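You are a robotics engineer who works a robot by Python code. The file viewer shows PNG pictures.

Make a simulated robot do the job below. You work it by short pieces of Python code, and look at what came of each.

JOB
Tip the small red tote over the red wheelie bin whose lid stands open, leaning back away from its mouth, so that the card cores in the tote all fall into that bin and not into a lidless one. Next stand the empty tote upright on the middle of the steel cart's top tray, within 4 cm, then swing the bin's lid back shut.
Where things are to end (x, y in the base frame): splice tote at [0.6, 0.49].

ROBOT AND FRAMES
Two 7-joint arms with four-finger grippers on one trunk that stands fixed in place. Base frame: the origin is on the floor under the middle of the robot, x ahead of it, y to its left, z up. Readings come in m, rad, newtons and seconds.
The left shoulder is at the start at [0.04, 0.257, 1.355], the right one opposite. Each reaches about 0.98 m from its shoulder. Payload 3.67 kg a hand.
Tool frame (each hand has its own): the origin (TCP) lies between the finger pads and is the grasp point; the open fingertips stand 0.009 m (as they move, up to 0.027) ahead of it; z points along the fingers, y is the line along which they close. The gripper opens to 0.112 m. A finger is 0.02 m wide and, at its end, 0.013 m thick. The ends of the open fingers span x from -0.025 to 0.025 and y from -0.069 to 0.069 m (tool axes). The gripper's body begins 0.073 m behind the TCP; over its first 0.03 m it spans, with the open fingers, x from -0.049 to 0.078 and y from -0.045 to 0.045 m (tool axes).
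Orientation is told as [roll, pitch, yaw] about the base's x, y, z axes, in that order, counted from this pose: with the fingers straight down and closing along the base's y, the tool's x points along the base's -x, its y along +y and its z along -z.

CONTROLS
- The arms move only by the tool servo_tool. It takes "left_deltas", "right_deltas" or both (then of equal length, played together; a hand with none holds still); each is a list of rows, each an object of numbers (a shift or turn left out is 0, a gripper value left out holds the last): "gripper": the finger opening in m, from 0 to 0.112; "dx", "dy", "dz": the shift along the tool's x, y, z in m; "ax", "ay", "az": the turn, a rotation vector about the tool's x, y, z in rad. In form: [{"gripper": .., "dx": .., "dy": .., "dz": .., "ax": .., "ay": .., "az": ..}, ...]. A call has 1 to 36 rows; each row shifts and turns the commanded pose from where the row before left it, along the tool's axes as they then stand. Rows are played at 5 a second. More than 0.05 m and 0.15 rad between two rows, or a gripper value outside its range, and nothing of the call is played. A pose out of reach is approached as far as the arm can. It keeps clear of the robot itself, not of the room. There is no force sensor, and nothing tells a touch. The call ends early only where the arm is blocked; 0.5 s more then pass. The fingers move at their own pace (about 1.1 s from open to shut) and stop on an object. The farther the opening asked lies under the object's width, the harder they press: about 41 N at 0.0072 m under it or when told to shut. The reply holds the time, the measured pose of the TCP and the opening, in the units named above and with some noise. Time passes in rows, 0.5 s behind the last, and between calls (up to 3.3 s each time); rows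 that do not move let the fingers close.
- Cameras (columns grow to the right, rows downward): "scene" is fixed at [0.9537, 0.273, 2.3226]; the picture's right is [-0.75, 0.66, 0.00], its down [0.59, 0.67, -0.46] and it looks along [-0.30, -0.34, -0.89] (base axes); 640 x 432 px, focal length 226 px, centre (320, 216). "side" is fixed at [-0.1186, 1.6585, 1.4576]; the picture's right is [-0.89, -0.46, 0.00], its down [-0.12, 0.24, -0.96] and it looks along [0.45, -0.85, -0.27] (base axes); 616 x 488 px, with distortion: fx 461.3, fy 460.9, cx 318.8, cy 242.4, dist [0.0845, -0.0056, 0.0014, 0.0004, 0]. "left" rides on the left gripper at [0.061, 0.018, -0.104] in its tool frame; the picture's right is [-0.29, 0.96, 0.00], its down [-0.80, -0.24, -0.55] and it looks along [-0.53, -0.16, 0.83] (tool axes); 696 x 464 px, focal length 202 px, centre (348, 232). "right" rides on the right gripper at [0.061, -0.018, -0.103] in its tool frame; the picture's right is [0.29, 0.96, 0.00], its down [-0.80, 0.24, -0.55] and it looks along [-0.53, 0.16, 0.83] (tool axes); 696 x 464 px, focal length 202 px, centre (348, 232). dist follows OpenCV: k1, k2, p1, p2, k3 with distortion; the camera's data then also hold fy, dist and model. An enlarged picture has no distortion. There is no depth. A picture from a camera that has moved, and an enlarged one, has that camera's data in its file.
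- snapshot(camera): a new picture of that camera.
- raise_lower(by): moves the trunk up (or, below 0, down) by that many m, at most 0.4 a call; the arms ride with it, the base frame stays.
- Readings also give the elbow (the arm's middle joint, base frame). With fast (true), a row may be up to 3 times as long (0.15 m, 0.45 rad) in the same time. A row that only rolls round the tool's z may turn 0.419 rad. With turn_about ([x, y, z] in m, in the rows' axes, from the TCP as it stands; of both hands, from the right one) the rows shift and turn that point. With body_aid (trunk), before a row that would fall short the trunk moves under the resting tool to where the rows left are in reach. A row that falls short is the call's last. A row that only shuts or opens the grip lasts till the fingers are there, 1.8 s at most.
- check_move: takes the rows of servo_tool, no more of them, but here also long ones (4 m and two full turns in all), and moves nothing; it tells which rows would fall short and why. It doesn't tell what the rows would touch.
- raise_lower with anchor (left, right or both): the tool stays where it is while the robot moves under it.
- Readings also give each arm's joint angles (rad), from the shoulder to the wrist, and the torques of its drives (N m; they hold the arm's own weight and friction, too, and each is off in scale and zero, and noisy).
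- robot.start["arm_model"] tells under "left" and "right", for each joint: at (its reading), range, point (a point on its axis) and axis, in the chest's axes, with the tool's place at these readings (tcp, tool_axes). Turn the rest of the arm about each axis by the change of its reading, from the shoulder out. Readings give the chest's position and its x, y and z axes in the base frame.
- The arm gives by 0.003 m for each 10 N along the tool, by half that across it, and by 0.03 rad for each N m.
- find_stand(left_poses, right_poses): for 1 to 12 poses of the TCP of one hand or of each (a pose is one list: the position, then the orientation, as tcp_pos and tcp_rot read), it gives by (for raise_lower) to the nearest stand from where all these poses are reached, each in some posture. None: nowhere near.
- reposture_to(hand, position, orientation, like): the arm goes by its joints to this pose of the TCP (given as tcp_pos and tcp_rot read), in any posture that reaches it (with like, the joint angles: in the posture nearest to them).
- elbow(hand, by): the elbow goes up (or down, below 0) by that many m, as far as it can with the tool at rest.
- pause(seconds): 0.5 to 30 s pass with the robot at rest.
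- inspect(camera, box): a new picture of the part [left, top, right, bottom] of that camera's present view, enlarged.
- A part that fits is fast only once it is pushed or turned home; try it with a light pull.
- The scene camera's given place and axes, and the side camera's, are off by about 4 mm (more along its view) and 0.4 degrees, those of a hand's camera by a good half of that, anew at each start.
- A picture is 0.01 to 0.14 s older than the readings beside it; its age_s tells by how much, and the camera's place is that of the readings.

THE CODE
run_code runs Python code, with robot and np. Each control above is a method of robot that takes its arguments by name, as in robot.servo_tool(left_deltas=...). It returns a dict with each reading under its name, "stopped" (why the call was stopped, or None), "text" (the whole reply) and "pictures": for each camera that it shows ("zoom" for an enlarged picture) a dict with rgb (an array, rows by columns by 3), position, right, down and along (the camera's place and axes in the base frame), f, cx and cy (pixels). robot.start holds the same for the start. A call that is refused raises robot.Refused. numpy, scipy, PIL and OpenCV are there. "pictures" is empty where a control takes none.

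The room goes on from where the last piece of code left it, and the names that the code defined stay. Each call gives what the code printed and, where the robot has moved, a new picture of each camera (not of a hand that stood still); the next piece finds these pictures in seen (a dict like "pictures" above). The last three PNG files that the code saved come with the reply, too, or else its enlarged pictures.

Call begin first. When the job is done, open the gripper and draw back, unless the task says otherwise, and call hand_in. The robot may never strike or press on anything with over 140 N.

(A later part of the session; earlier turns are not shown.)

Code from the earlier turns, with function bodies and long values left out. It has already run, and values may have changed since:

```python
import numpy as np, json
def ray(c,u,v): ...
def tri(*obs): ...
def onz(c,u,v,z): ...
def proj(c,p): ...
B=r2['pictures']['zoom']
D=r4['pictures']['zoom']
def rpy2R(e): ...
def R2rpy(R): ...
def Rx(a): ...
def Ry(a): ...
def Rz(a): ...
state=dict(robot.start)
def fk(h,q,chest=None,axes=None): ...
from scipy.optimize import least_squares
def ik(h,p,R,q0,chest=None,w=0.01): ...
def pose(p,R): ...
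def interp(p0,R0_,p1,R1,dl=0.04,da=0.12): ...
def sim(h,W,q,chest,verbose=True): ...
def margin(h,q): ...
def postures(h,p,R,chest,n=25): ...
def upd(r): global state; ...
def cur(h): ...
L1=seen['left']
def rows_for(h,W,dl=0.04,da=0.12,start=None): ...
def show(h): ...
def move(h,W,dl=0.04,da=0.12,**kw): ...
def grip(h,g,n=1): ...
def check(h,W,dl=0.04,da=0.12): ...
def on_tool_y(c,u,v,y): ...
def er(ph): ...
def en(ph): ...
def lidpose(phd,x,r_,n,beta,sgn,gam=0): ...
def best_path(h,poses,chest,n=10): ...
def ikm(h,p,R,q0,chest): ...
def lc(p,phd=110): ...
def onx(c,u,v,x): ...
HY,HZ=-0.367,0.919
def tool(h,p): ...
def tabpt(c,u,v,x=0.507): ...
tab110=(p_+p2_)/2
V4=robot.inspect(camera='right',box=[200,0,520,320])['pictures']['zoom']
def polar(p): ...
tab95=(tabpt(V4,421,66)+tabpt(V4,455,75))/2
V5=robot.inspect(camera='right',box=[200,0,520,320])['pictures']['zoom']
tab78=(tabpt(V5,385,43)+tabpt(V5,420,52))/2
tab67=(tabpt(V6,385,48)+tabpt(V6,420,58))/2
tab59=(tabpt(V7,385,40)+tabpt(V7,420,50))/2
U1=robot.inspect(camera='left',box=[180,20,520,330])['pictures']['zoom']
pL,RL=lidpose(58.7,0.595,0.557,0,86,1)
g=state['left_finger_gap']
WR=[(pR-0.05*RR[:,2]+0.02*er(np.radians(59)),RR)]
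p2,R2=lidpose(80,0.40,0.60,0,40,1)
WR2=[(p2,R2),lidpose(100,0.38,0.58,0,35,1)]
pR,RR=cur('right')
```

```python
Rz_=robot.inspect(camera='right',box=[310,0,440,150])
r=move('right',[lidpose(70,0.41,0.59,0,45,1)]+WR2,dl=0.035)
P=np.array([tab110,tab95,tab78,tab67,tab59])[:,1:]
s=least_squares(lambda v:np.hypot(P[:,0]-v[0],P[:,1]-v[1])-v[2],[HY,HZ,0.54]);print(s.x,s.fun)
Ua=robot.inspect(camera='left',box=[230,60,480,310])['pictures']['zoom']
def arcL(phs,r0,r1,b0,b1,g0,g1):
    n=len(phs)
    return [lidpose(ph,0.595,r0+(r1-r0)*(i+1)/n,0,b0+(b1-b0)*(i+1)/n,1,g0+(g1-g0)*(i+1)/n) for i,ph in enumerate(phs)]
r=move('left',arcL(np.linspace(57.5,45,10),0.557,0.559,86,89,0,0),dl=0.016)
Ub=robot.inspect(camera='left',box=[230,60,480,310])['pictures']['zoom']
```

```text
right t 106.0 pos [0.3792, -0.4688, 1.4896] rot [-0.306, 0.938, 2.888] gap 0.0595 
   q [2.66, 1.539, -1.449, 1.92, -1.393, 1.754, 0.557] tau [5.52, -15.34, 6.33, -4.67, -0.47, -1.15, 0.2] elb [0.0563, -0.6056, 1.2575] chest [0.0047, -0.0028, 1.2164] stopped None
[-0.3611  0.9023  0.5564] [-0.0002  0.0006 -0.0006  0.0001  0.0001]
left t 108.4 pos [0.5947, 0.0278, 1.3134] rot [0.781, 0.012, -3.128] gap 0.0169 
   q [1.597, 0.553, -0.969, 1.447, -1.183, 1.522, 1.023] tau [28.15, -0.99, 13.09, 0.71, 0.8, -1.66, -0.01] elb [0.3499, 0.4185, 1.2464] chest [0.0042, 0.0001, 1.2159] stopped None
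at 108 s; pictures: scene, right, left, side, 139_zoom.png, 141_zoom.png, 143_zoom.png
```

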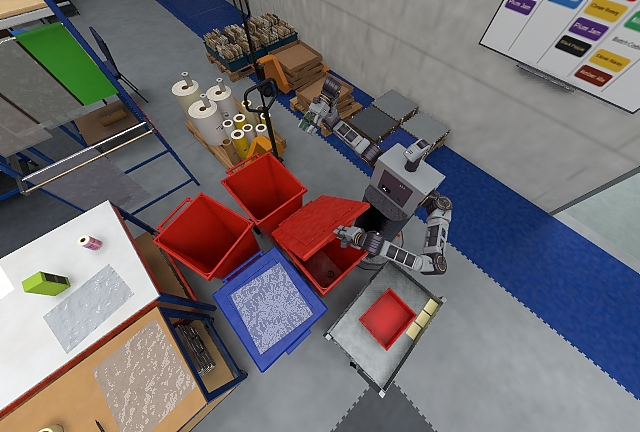

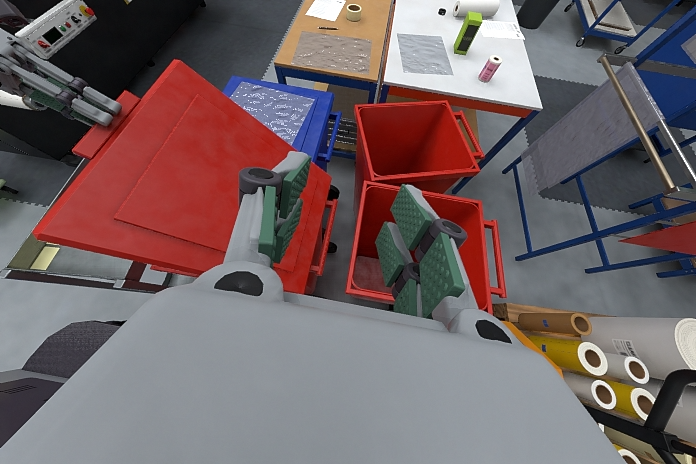

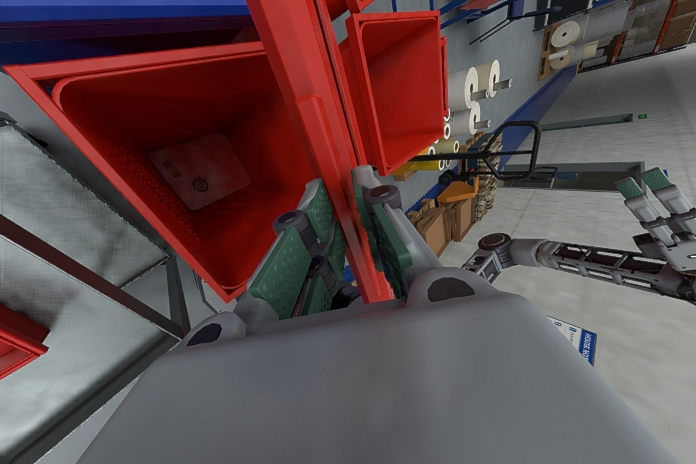

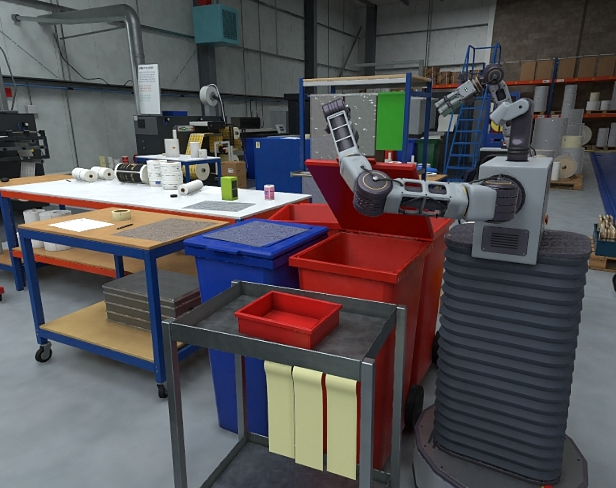

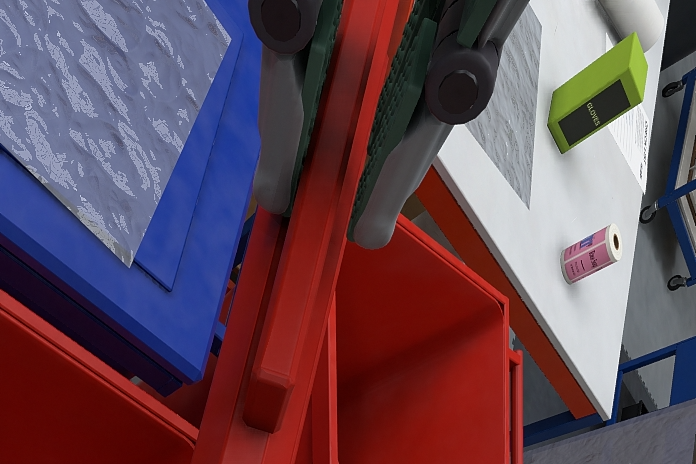

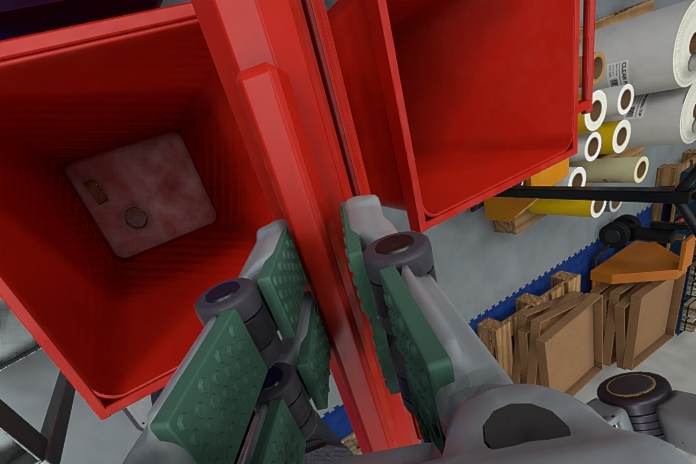

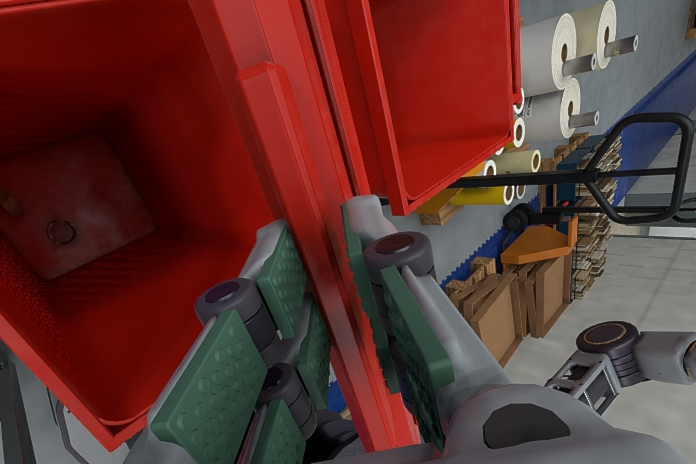

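```python
Q1=robot.inspect(camera='right',box=[50,70,170,170])['pictures']['zoom']
Q2=robot.inspect(camera='scene',box=[315,205,375,265])['pictures']['zoom']
# rim's far-front corner seen from several left-hand views
Lc=seen['left']
print(tri((U1,20,157),(Lc,3,67),(L1,484,74)))
print(tri((U1,20,157),(Lc,3,67)))
print('near front',tri((Lc,229,302),(V4,17,341),(robot.start['pictures']['right'],434,134)))
print('far front',tri((V4,96,141),(V5,51,71),(Lc,3,67),(robot.start['pictures']['right'],385,236)))
```

```text
(array([0.8094, 0.1467, 0.9079]), [0.0015, 0.0016, 0.0013])
(array([0.8155, 0.1507, 0.8861]), [0.0003, 0.0003])
near front (array([0.3568, 0.146 , 0.9079]), [0.0026, 0.0063, 0.0054])
far front (array([0.8125, 0.1498, 0.9044]), [0.0037, 0.0037, 0.0026, 0.0066])
at 108 s; pictures: 145_zoom.png, 146_zoom.png
```

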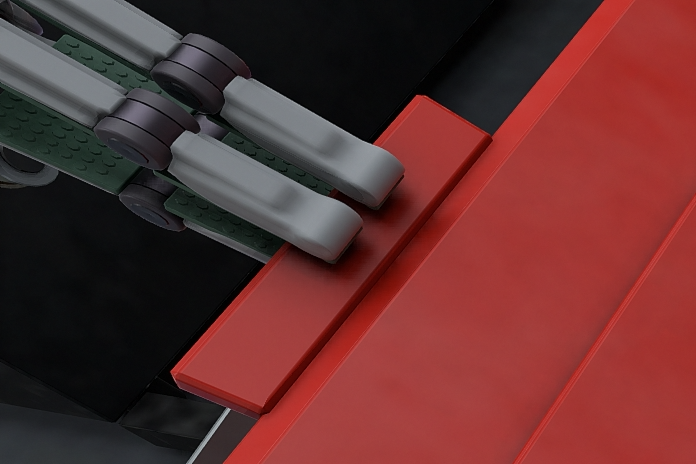

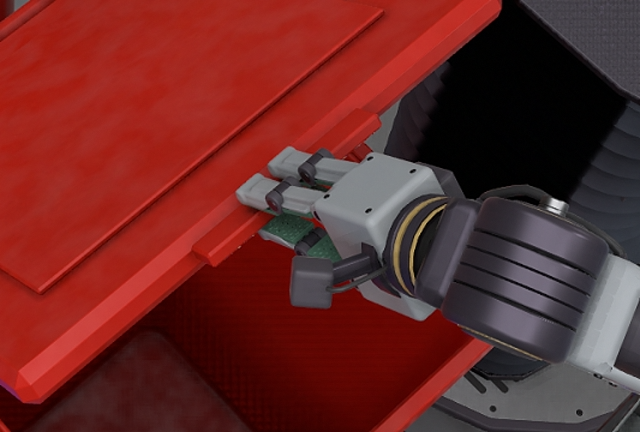

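```python
r=move('left',arcL(np.linspace(43.5,25,14),0.559,0.559,89,90,0,4),dl=0.016)
Q1=robot.snapshot(camera='right')['pictures']['right']
uv=proj(Q1,cur('left')[0]);print(uv)
b=[max(0,uv[0]-45),uv[1]-40,max(0,uv[0]-45)+100,uv[1]+40]
Q1=robot.inspect(camera='right',box=[int(v) for v in b])['pictures']['zoom']
uv=proj(seen['scene'],cur('left')[0])
Q2=robot.inspect(camera='scene',box=[int(uv[0]-30),int(uv[1]-25),int(uv[0]+30),int(uv[1]+25)])['pictures']['zoom']
```

```text
left t 111.7 pos [0.596, 0.1398, 1.1542] rot [1.071, 0.001, 3.14] gap 0.0177 
   q [1.089, 0.894, -0.819, 1.646, -0.991, 1.288, 0.623] tau [25.23, 3.94, 14.3, 4.0, 1.73, -1.32, 0.06] elb [0.262, 0.5172, 1.1262] chest [0.0043, 0.0006, 1.2159] stopped None
[118.7339 159.8476]
at 112 s; pictures: scene, left, side, 149_zoom.png, 150_zoom.png
```

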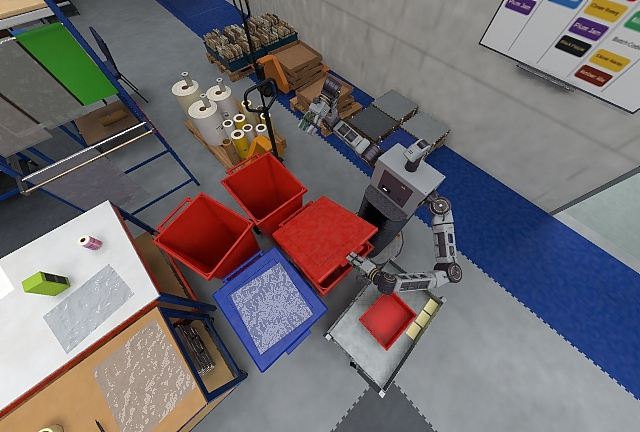

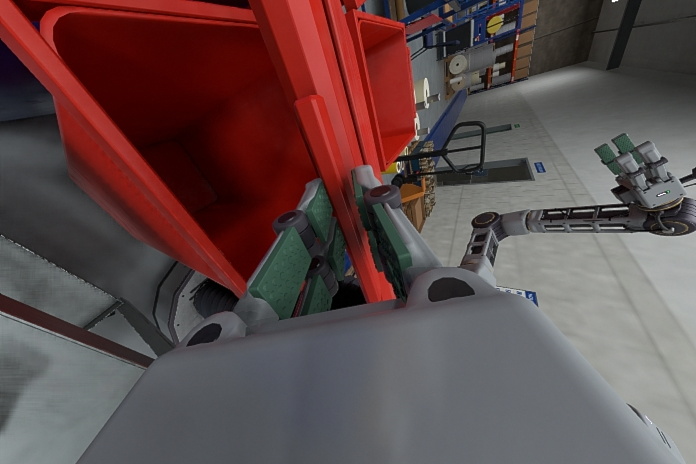

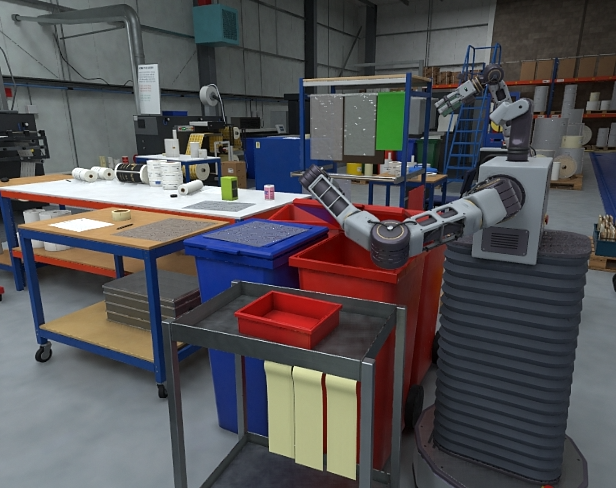

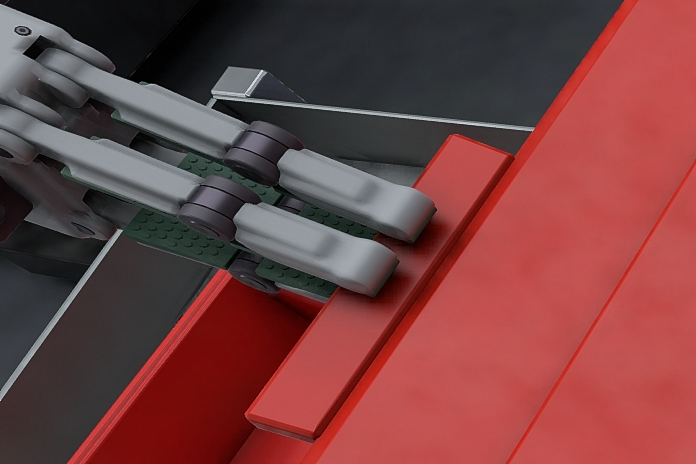

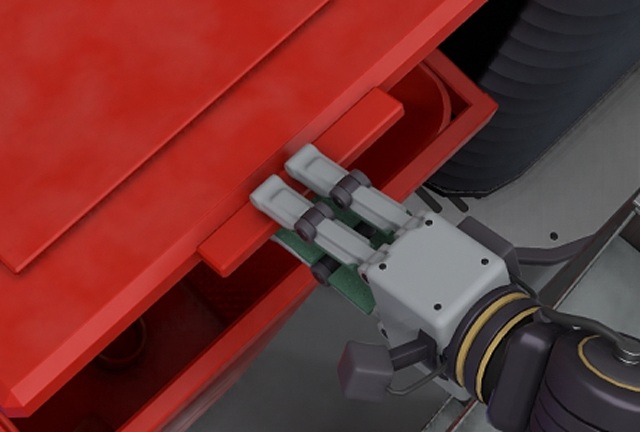

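```python
r=grip('left',0.023,1)
r=move('left',arcL(np.linspace(23.5,6,14),0.559,0.559,90,90,4,14),dl=0.016)
uv=proj(seen['scene'],cur('left')[0])
Q2=robot.inspect(camera='scene',box=[int(uv[0]-30),int(uv[1]-25),int(uv[0]+30),int(uv[1]+25)])['pictures']['zoom']
Q3=robot.inspect(camera='side',box=[230,200,430,350])['pictures']['zoom']
```

```text
left t 112.2 pos [0.5961, 0.1399, 1.1541] rot [1.068, 0.0, 3.14] gap 0.0228 
   q [1.091, 0.894, -0.82, 1.644, -0.993, 1.29, 0.625] tau [25.26, 3.3, 14.61, 4.0, 1.77, -1.33, 0.1] elb [0.262, 0.5172, 1.1262] chest [0.0041, 0.0005, 1.2159] stopped None
left t 115.5 pos [0.5956, 0.1876, 0.9777] rot [1.227, 0.001, 3.141] gap 0.0228 
   q [0.726, 0.916, -0.78, 1.51, -0.857, 1.215, 0.161] tau [23.99, 8.41, 14.35, 6.7, 2.18, -0.56, 0.08] elb [0.21, 0.5217, 1.0598] chest [0.0043, 0.0004, 1.2159] stopped None
at 115 s; pictures: scene, left, side, 154_zoom.png, 155_zoom.png
```

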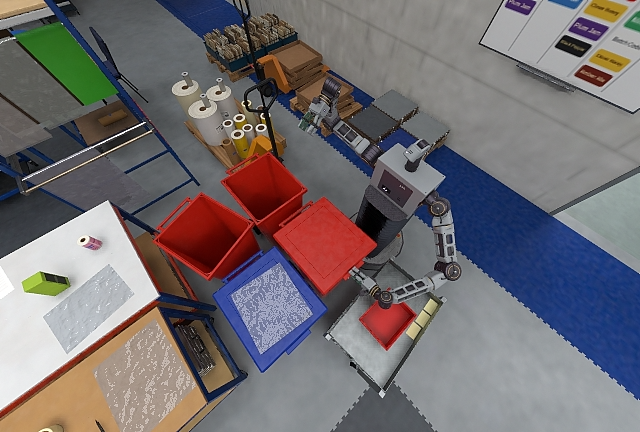

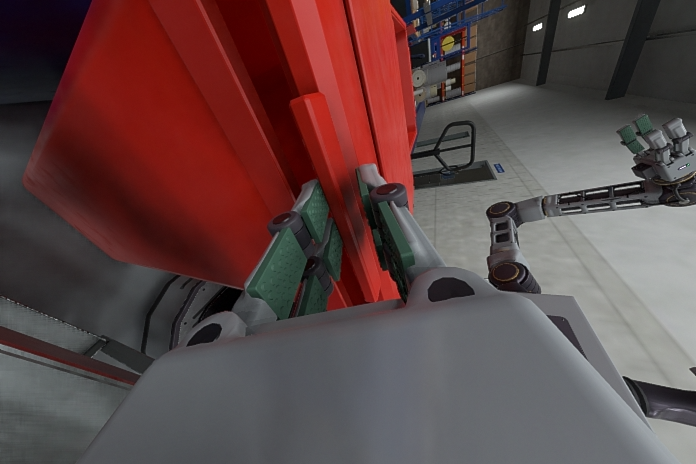

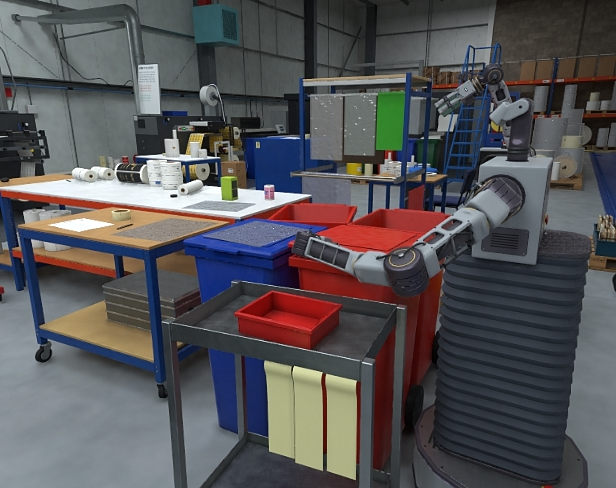

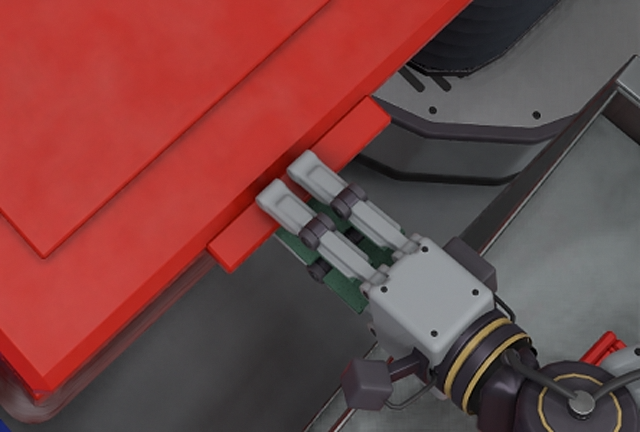

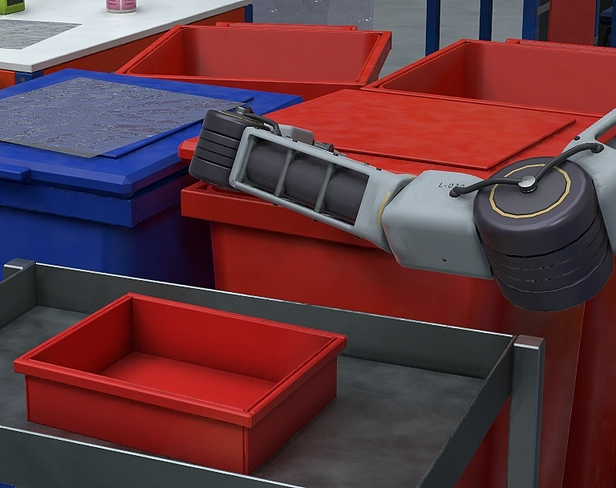

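```python
r=move('left',arcL(np.linspace(5.3,0.7,9),0.559,0.559,90,90,14,17),dl=0.008)
r=grip('left',0.032,2)
Ua=robot.inspect(camera='left',box=[200,20,480,310])['pictures']['zoom']
r=grip('left',0.05,2)
Ub=robot.inspect(camera='left',box=[200,20,480,310])['pictures']['zoom']
Q3=robot.inspect(camera='side',box=[230,200,430,350])['pictures']['zoom']
```

```text
left t 117.6 pos [0.5957, 0.1921, 0.9332] rot [1.274, 0.002, 3.138] gap 0.0241 
   q [0.665, 0.867, -0.777, 1.415, -0.824, 1.232, 0.038] tau [13.97, 9.85, 7.26, 2.73, -1.13, 0.05, -0.12] elb [0.2088, 0.5099, 1.0407] chest [0.0028, -0.0012, 1.2186] stopped None
left t 118.4 pos [0.5958, 0.194, 0.9298] rot [1.269, 0.001, 3.139] gap 0.0325 
   q [0.663, 0.866, -0.778, 1.414, -0.827, 1.234, 0.033] tau [18.85, 9.25, 9.76, 5.64, 0.39, -0.16, 0.11] elb [0.2088, 0.5099, 1.0407] chest [0.0051, -0.0011, 1.2176] stopped None
left t 119.2 pos [0.595, 0.1923, 0.9265] rot [1.258, -0.001, 3.138] gap 0.0493 
   q [0.665, 0.867, -0.784, 1.415, -0.838, 1.23, 0.038] tau [21.83, 9.08, 12.3, 5.81, 1.43, -0.09, 0.12] elb [0.2088, 0.5099, 1.0407] chest [0.0056, -0.0013, 1.2176] stopped None
at 119 s; pictures: scene, left, side, 159_zoom.png, 161_zoom.png, 162_zoom.png
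```

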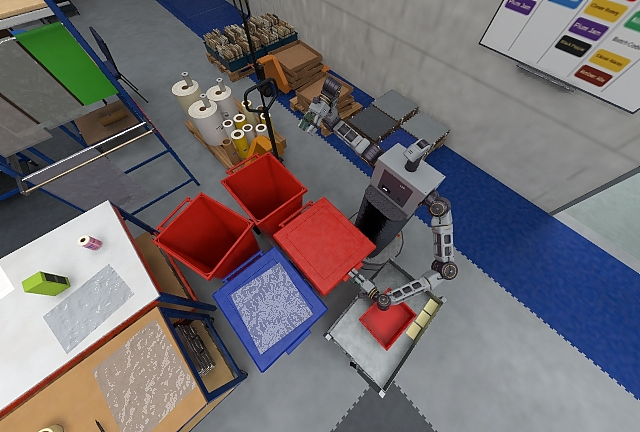

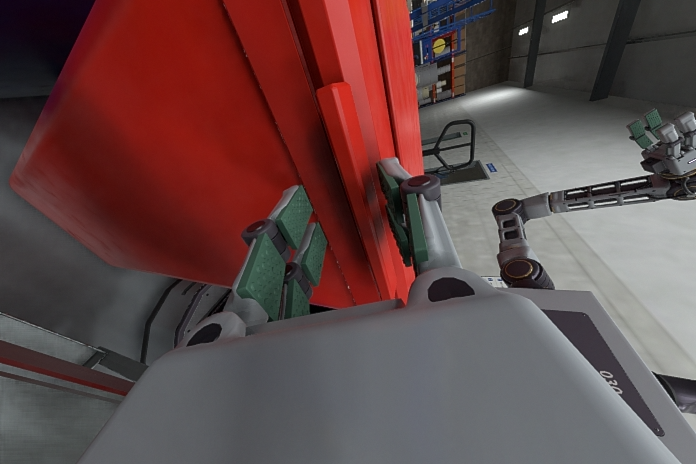

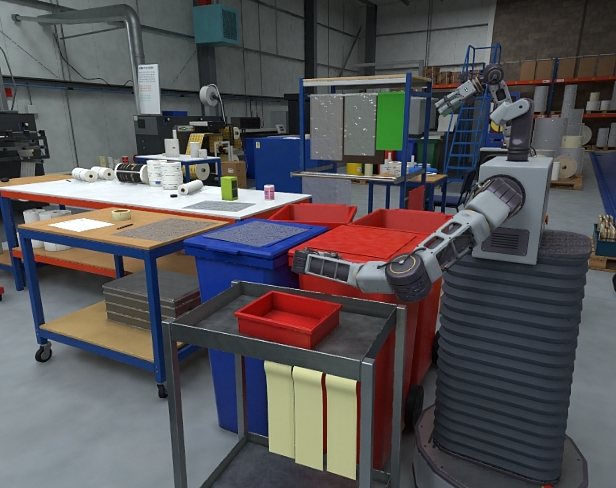

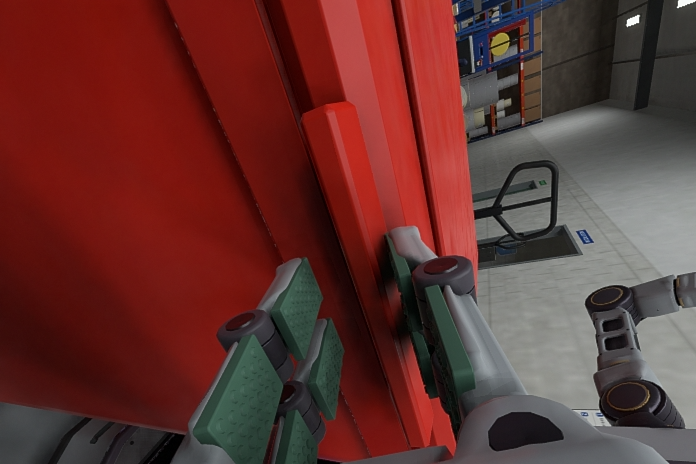

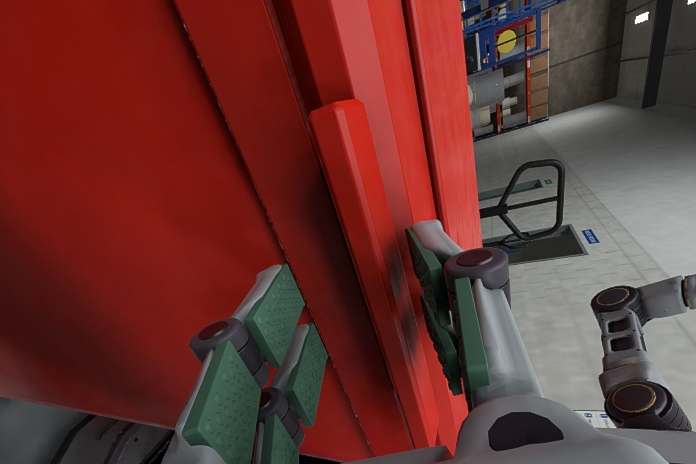

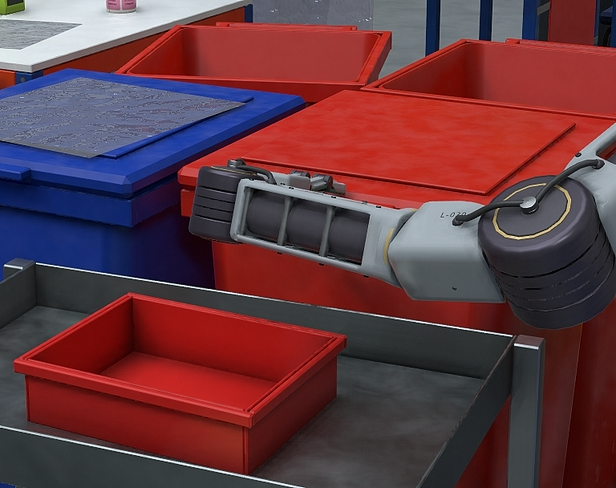

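```python
p,R=cur('left')
r=move('left',[(p-0.06*R[:,2],R)],dl=0.015)
p,R=cur('left')
r=move('left',[(p+[0,0.02,0.12],R),([0.52,0.36,1.28],Rx(0.4)@R)],dl=0.03)
r=upd(robot.servo_tool(left_deltas=[{'gripper':0.112}],right_deltas=[{'gripper':0.112}]))
r=upd(robot.pause(seconds=2))
F1=robot.inspect(camera='side',box=[160,195,460,400])['pictures']['zoom']
F2=robot.inspect(camera='scene',box=[140,140,460,410])['pictures']['zoom']
F3=robot.inspect(camera='side',box=[280,205,440,300])['pictures']['zoom']
```

```text
left t 120.7 pos [0.595, 0.2489, 0.9465] rot [1.258, -0.001, 3.138] gap 0.0493 
   q [0.668, 0.935, -0.744, 1.374, -0.787, 1.328, 0.01] tau [21.05, 10.72, 12.62, 5.24, 1.56, -0.05, 0.11] elb [0.1982, 0.5283, 1.056] chest [0.0055, -0.0009, 1.2176] stopped None
left t 124.0 pos [0.5201, 0.3609, 1.2796] rot [0.858, -0.003, 3.139] gap 0.0493 
   q [1.241, 1.176, -0.618, 1.536, -0.894, 1.819, 0.63] tau [18.0, 6.52, 11.45, 1.82, 0.99, -0.88, 0.1] elb [0.1919, 0.5726, 1.1931] chest [0.0051, -0.0007, 1.2176] stopped None
at 127 s; pictures: scene, right, left, side, 168_zoom.png, 169_zoom.png, 170_zoom.png
```

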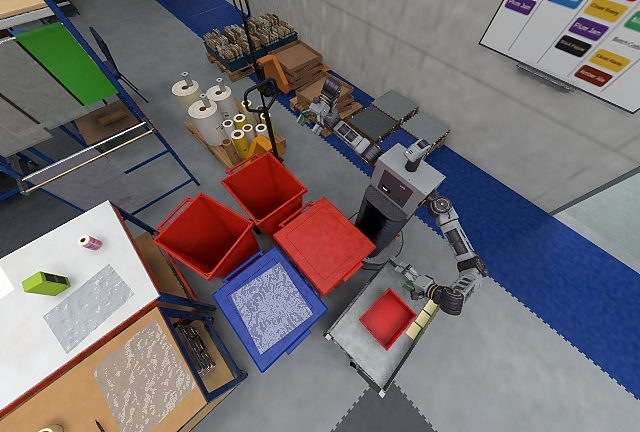

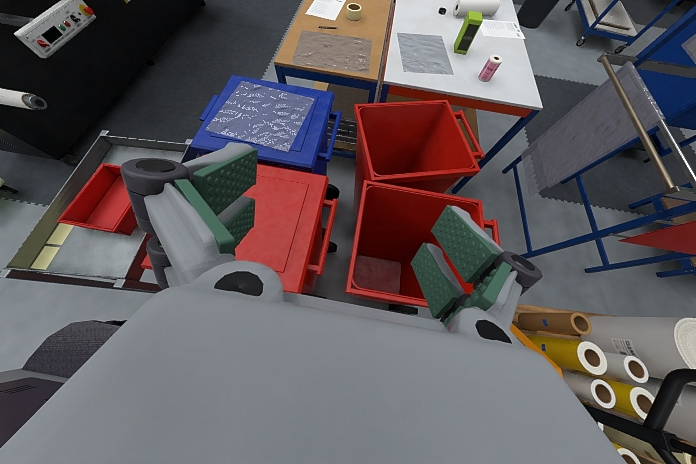

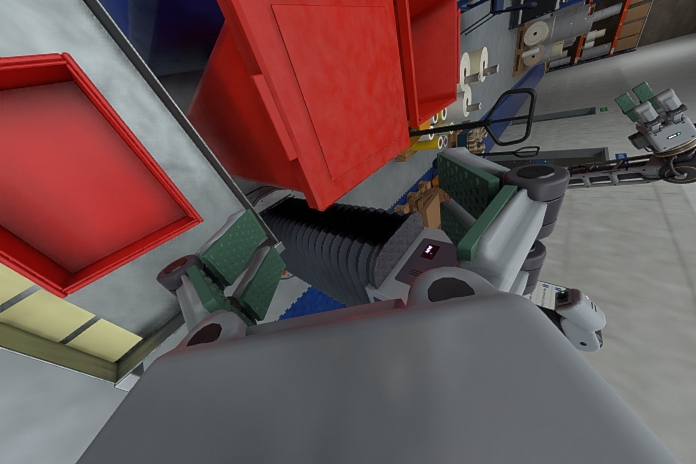

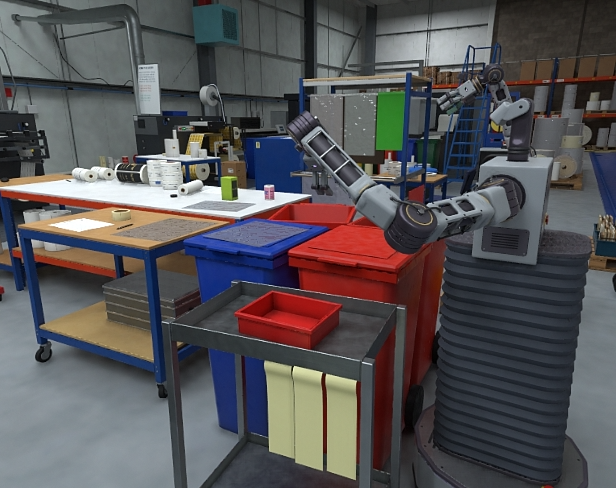

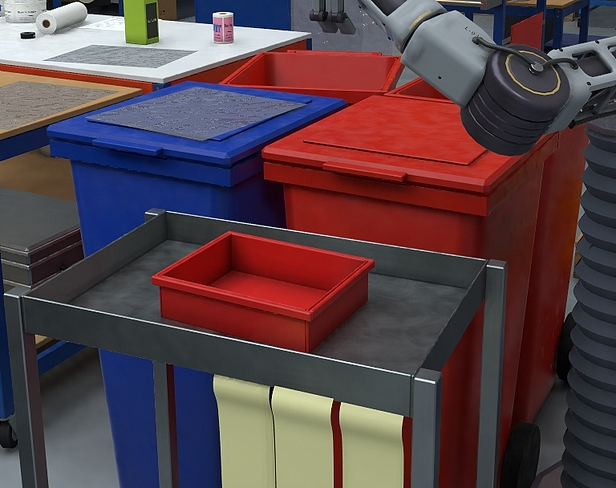

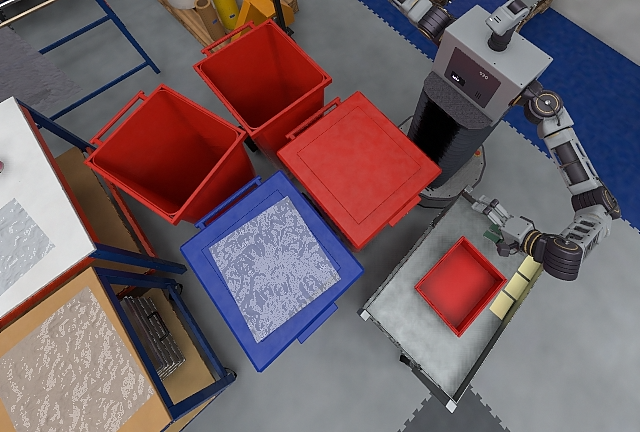

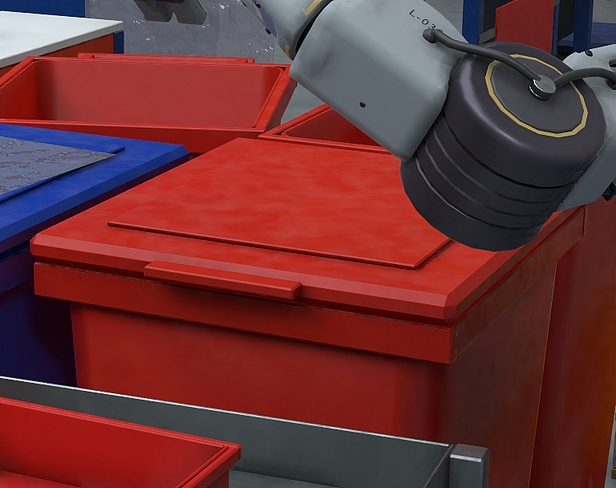

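```python
c=[tri((F2,*a),(F1,*b))[0] for a,b in [((463,236),(375,261)),((506,282),(308,314)),((459,337),(151,278)),((414,287),(229,231))]]
print(np.array(c),'tote centre',np.mean(c,0))
print('bin front corners then',proj(F3,onz(D,101,379,0.903)),proj(F3,onz(D,379,423,0.903)),'now (34,263),(452,329)')
print('cart posts then',[np.round(proj(F1,onz(B,*uv,0.845))) for uv in [(553,193),(480,313),(39,224),(188,138)]],'now (496,263),(427,375),(15,291),(155,211)')
```

```text
[[0.4638 0.3748 0.8551]
 [0.4691 0.5888 0.8552]
 [0.7364 0.5919 0.8556]
 [0.7392 0.3756 0.8561]] tote centre [0.6021 0.4828 0.8555]
bin front corners then [ 34.4525 264.4523] [451.4902 330.4838] now (34,263),(452,329)
cart posts then [array([496., 263.]), array([428., 375.]), array([ 16., 292.]), array([155., 211.])] now (496,263),(427,375),(15,291),(155,211)
at 127 s; pictures: none, as the robot has not moved
```

Request:
hand_in()

```text
Handed in.
```

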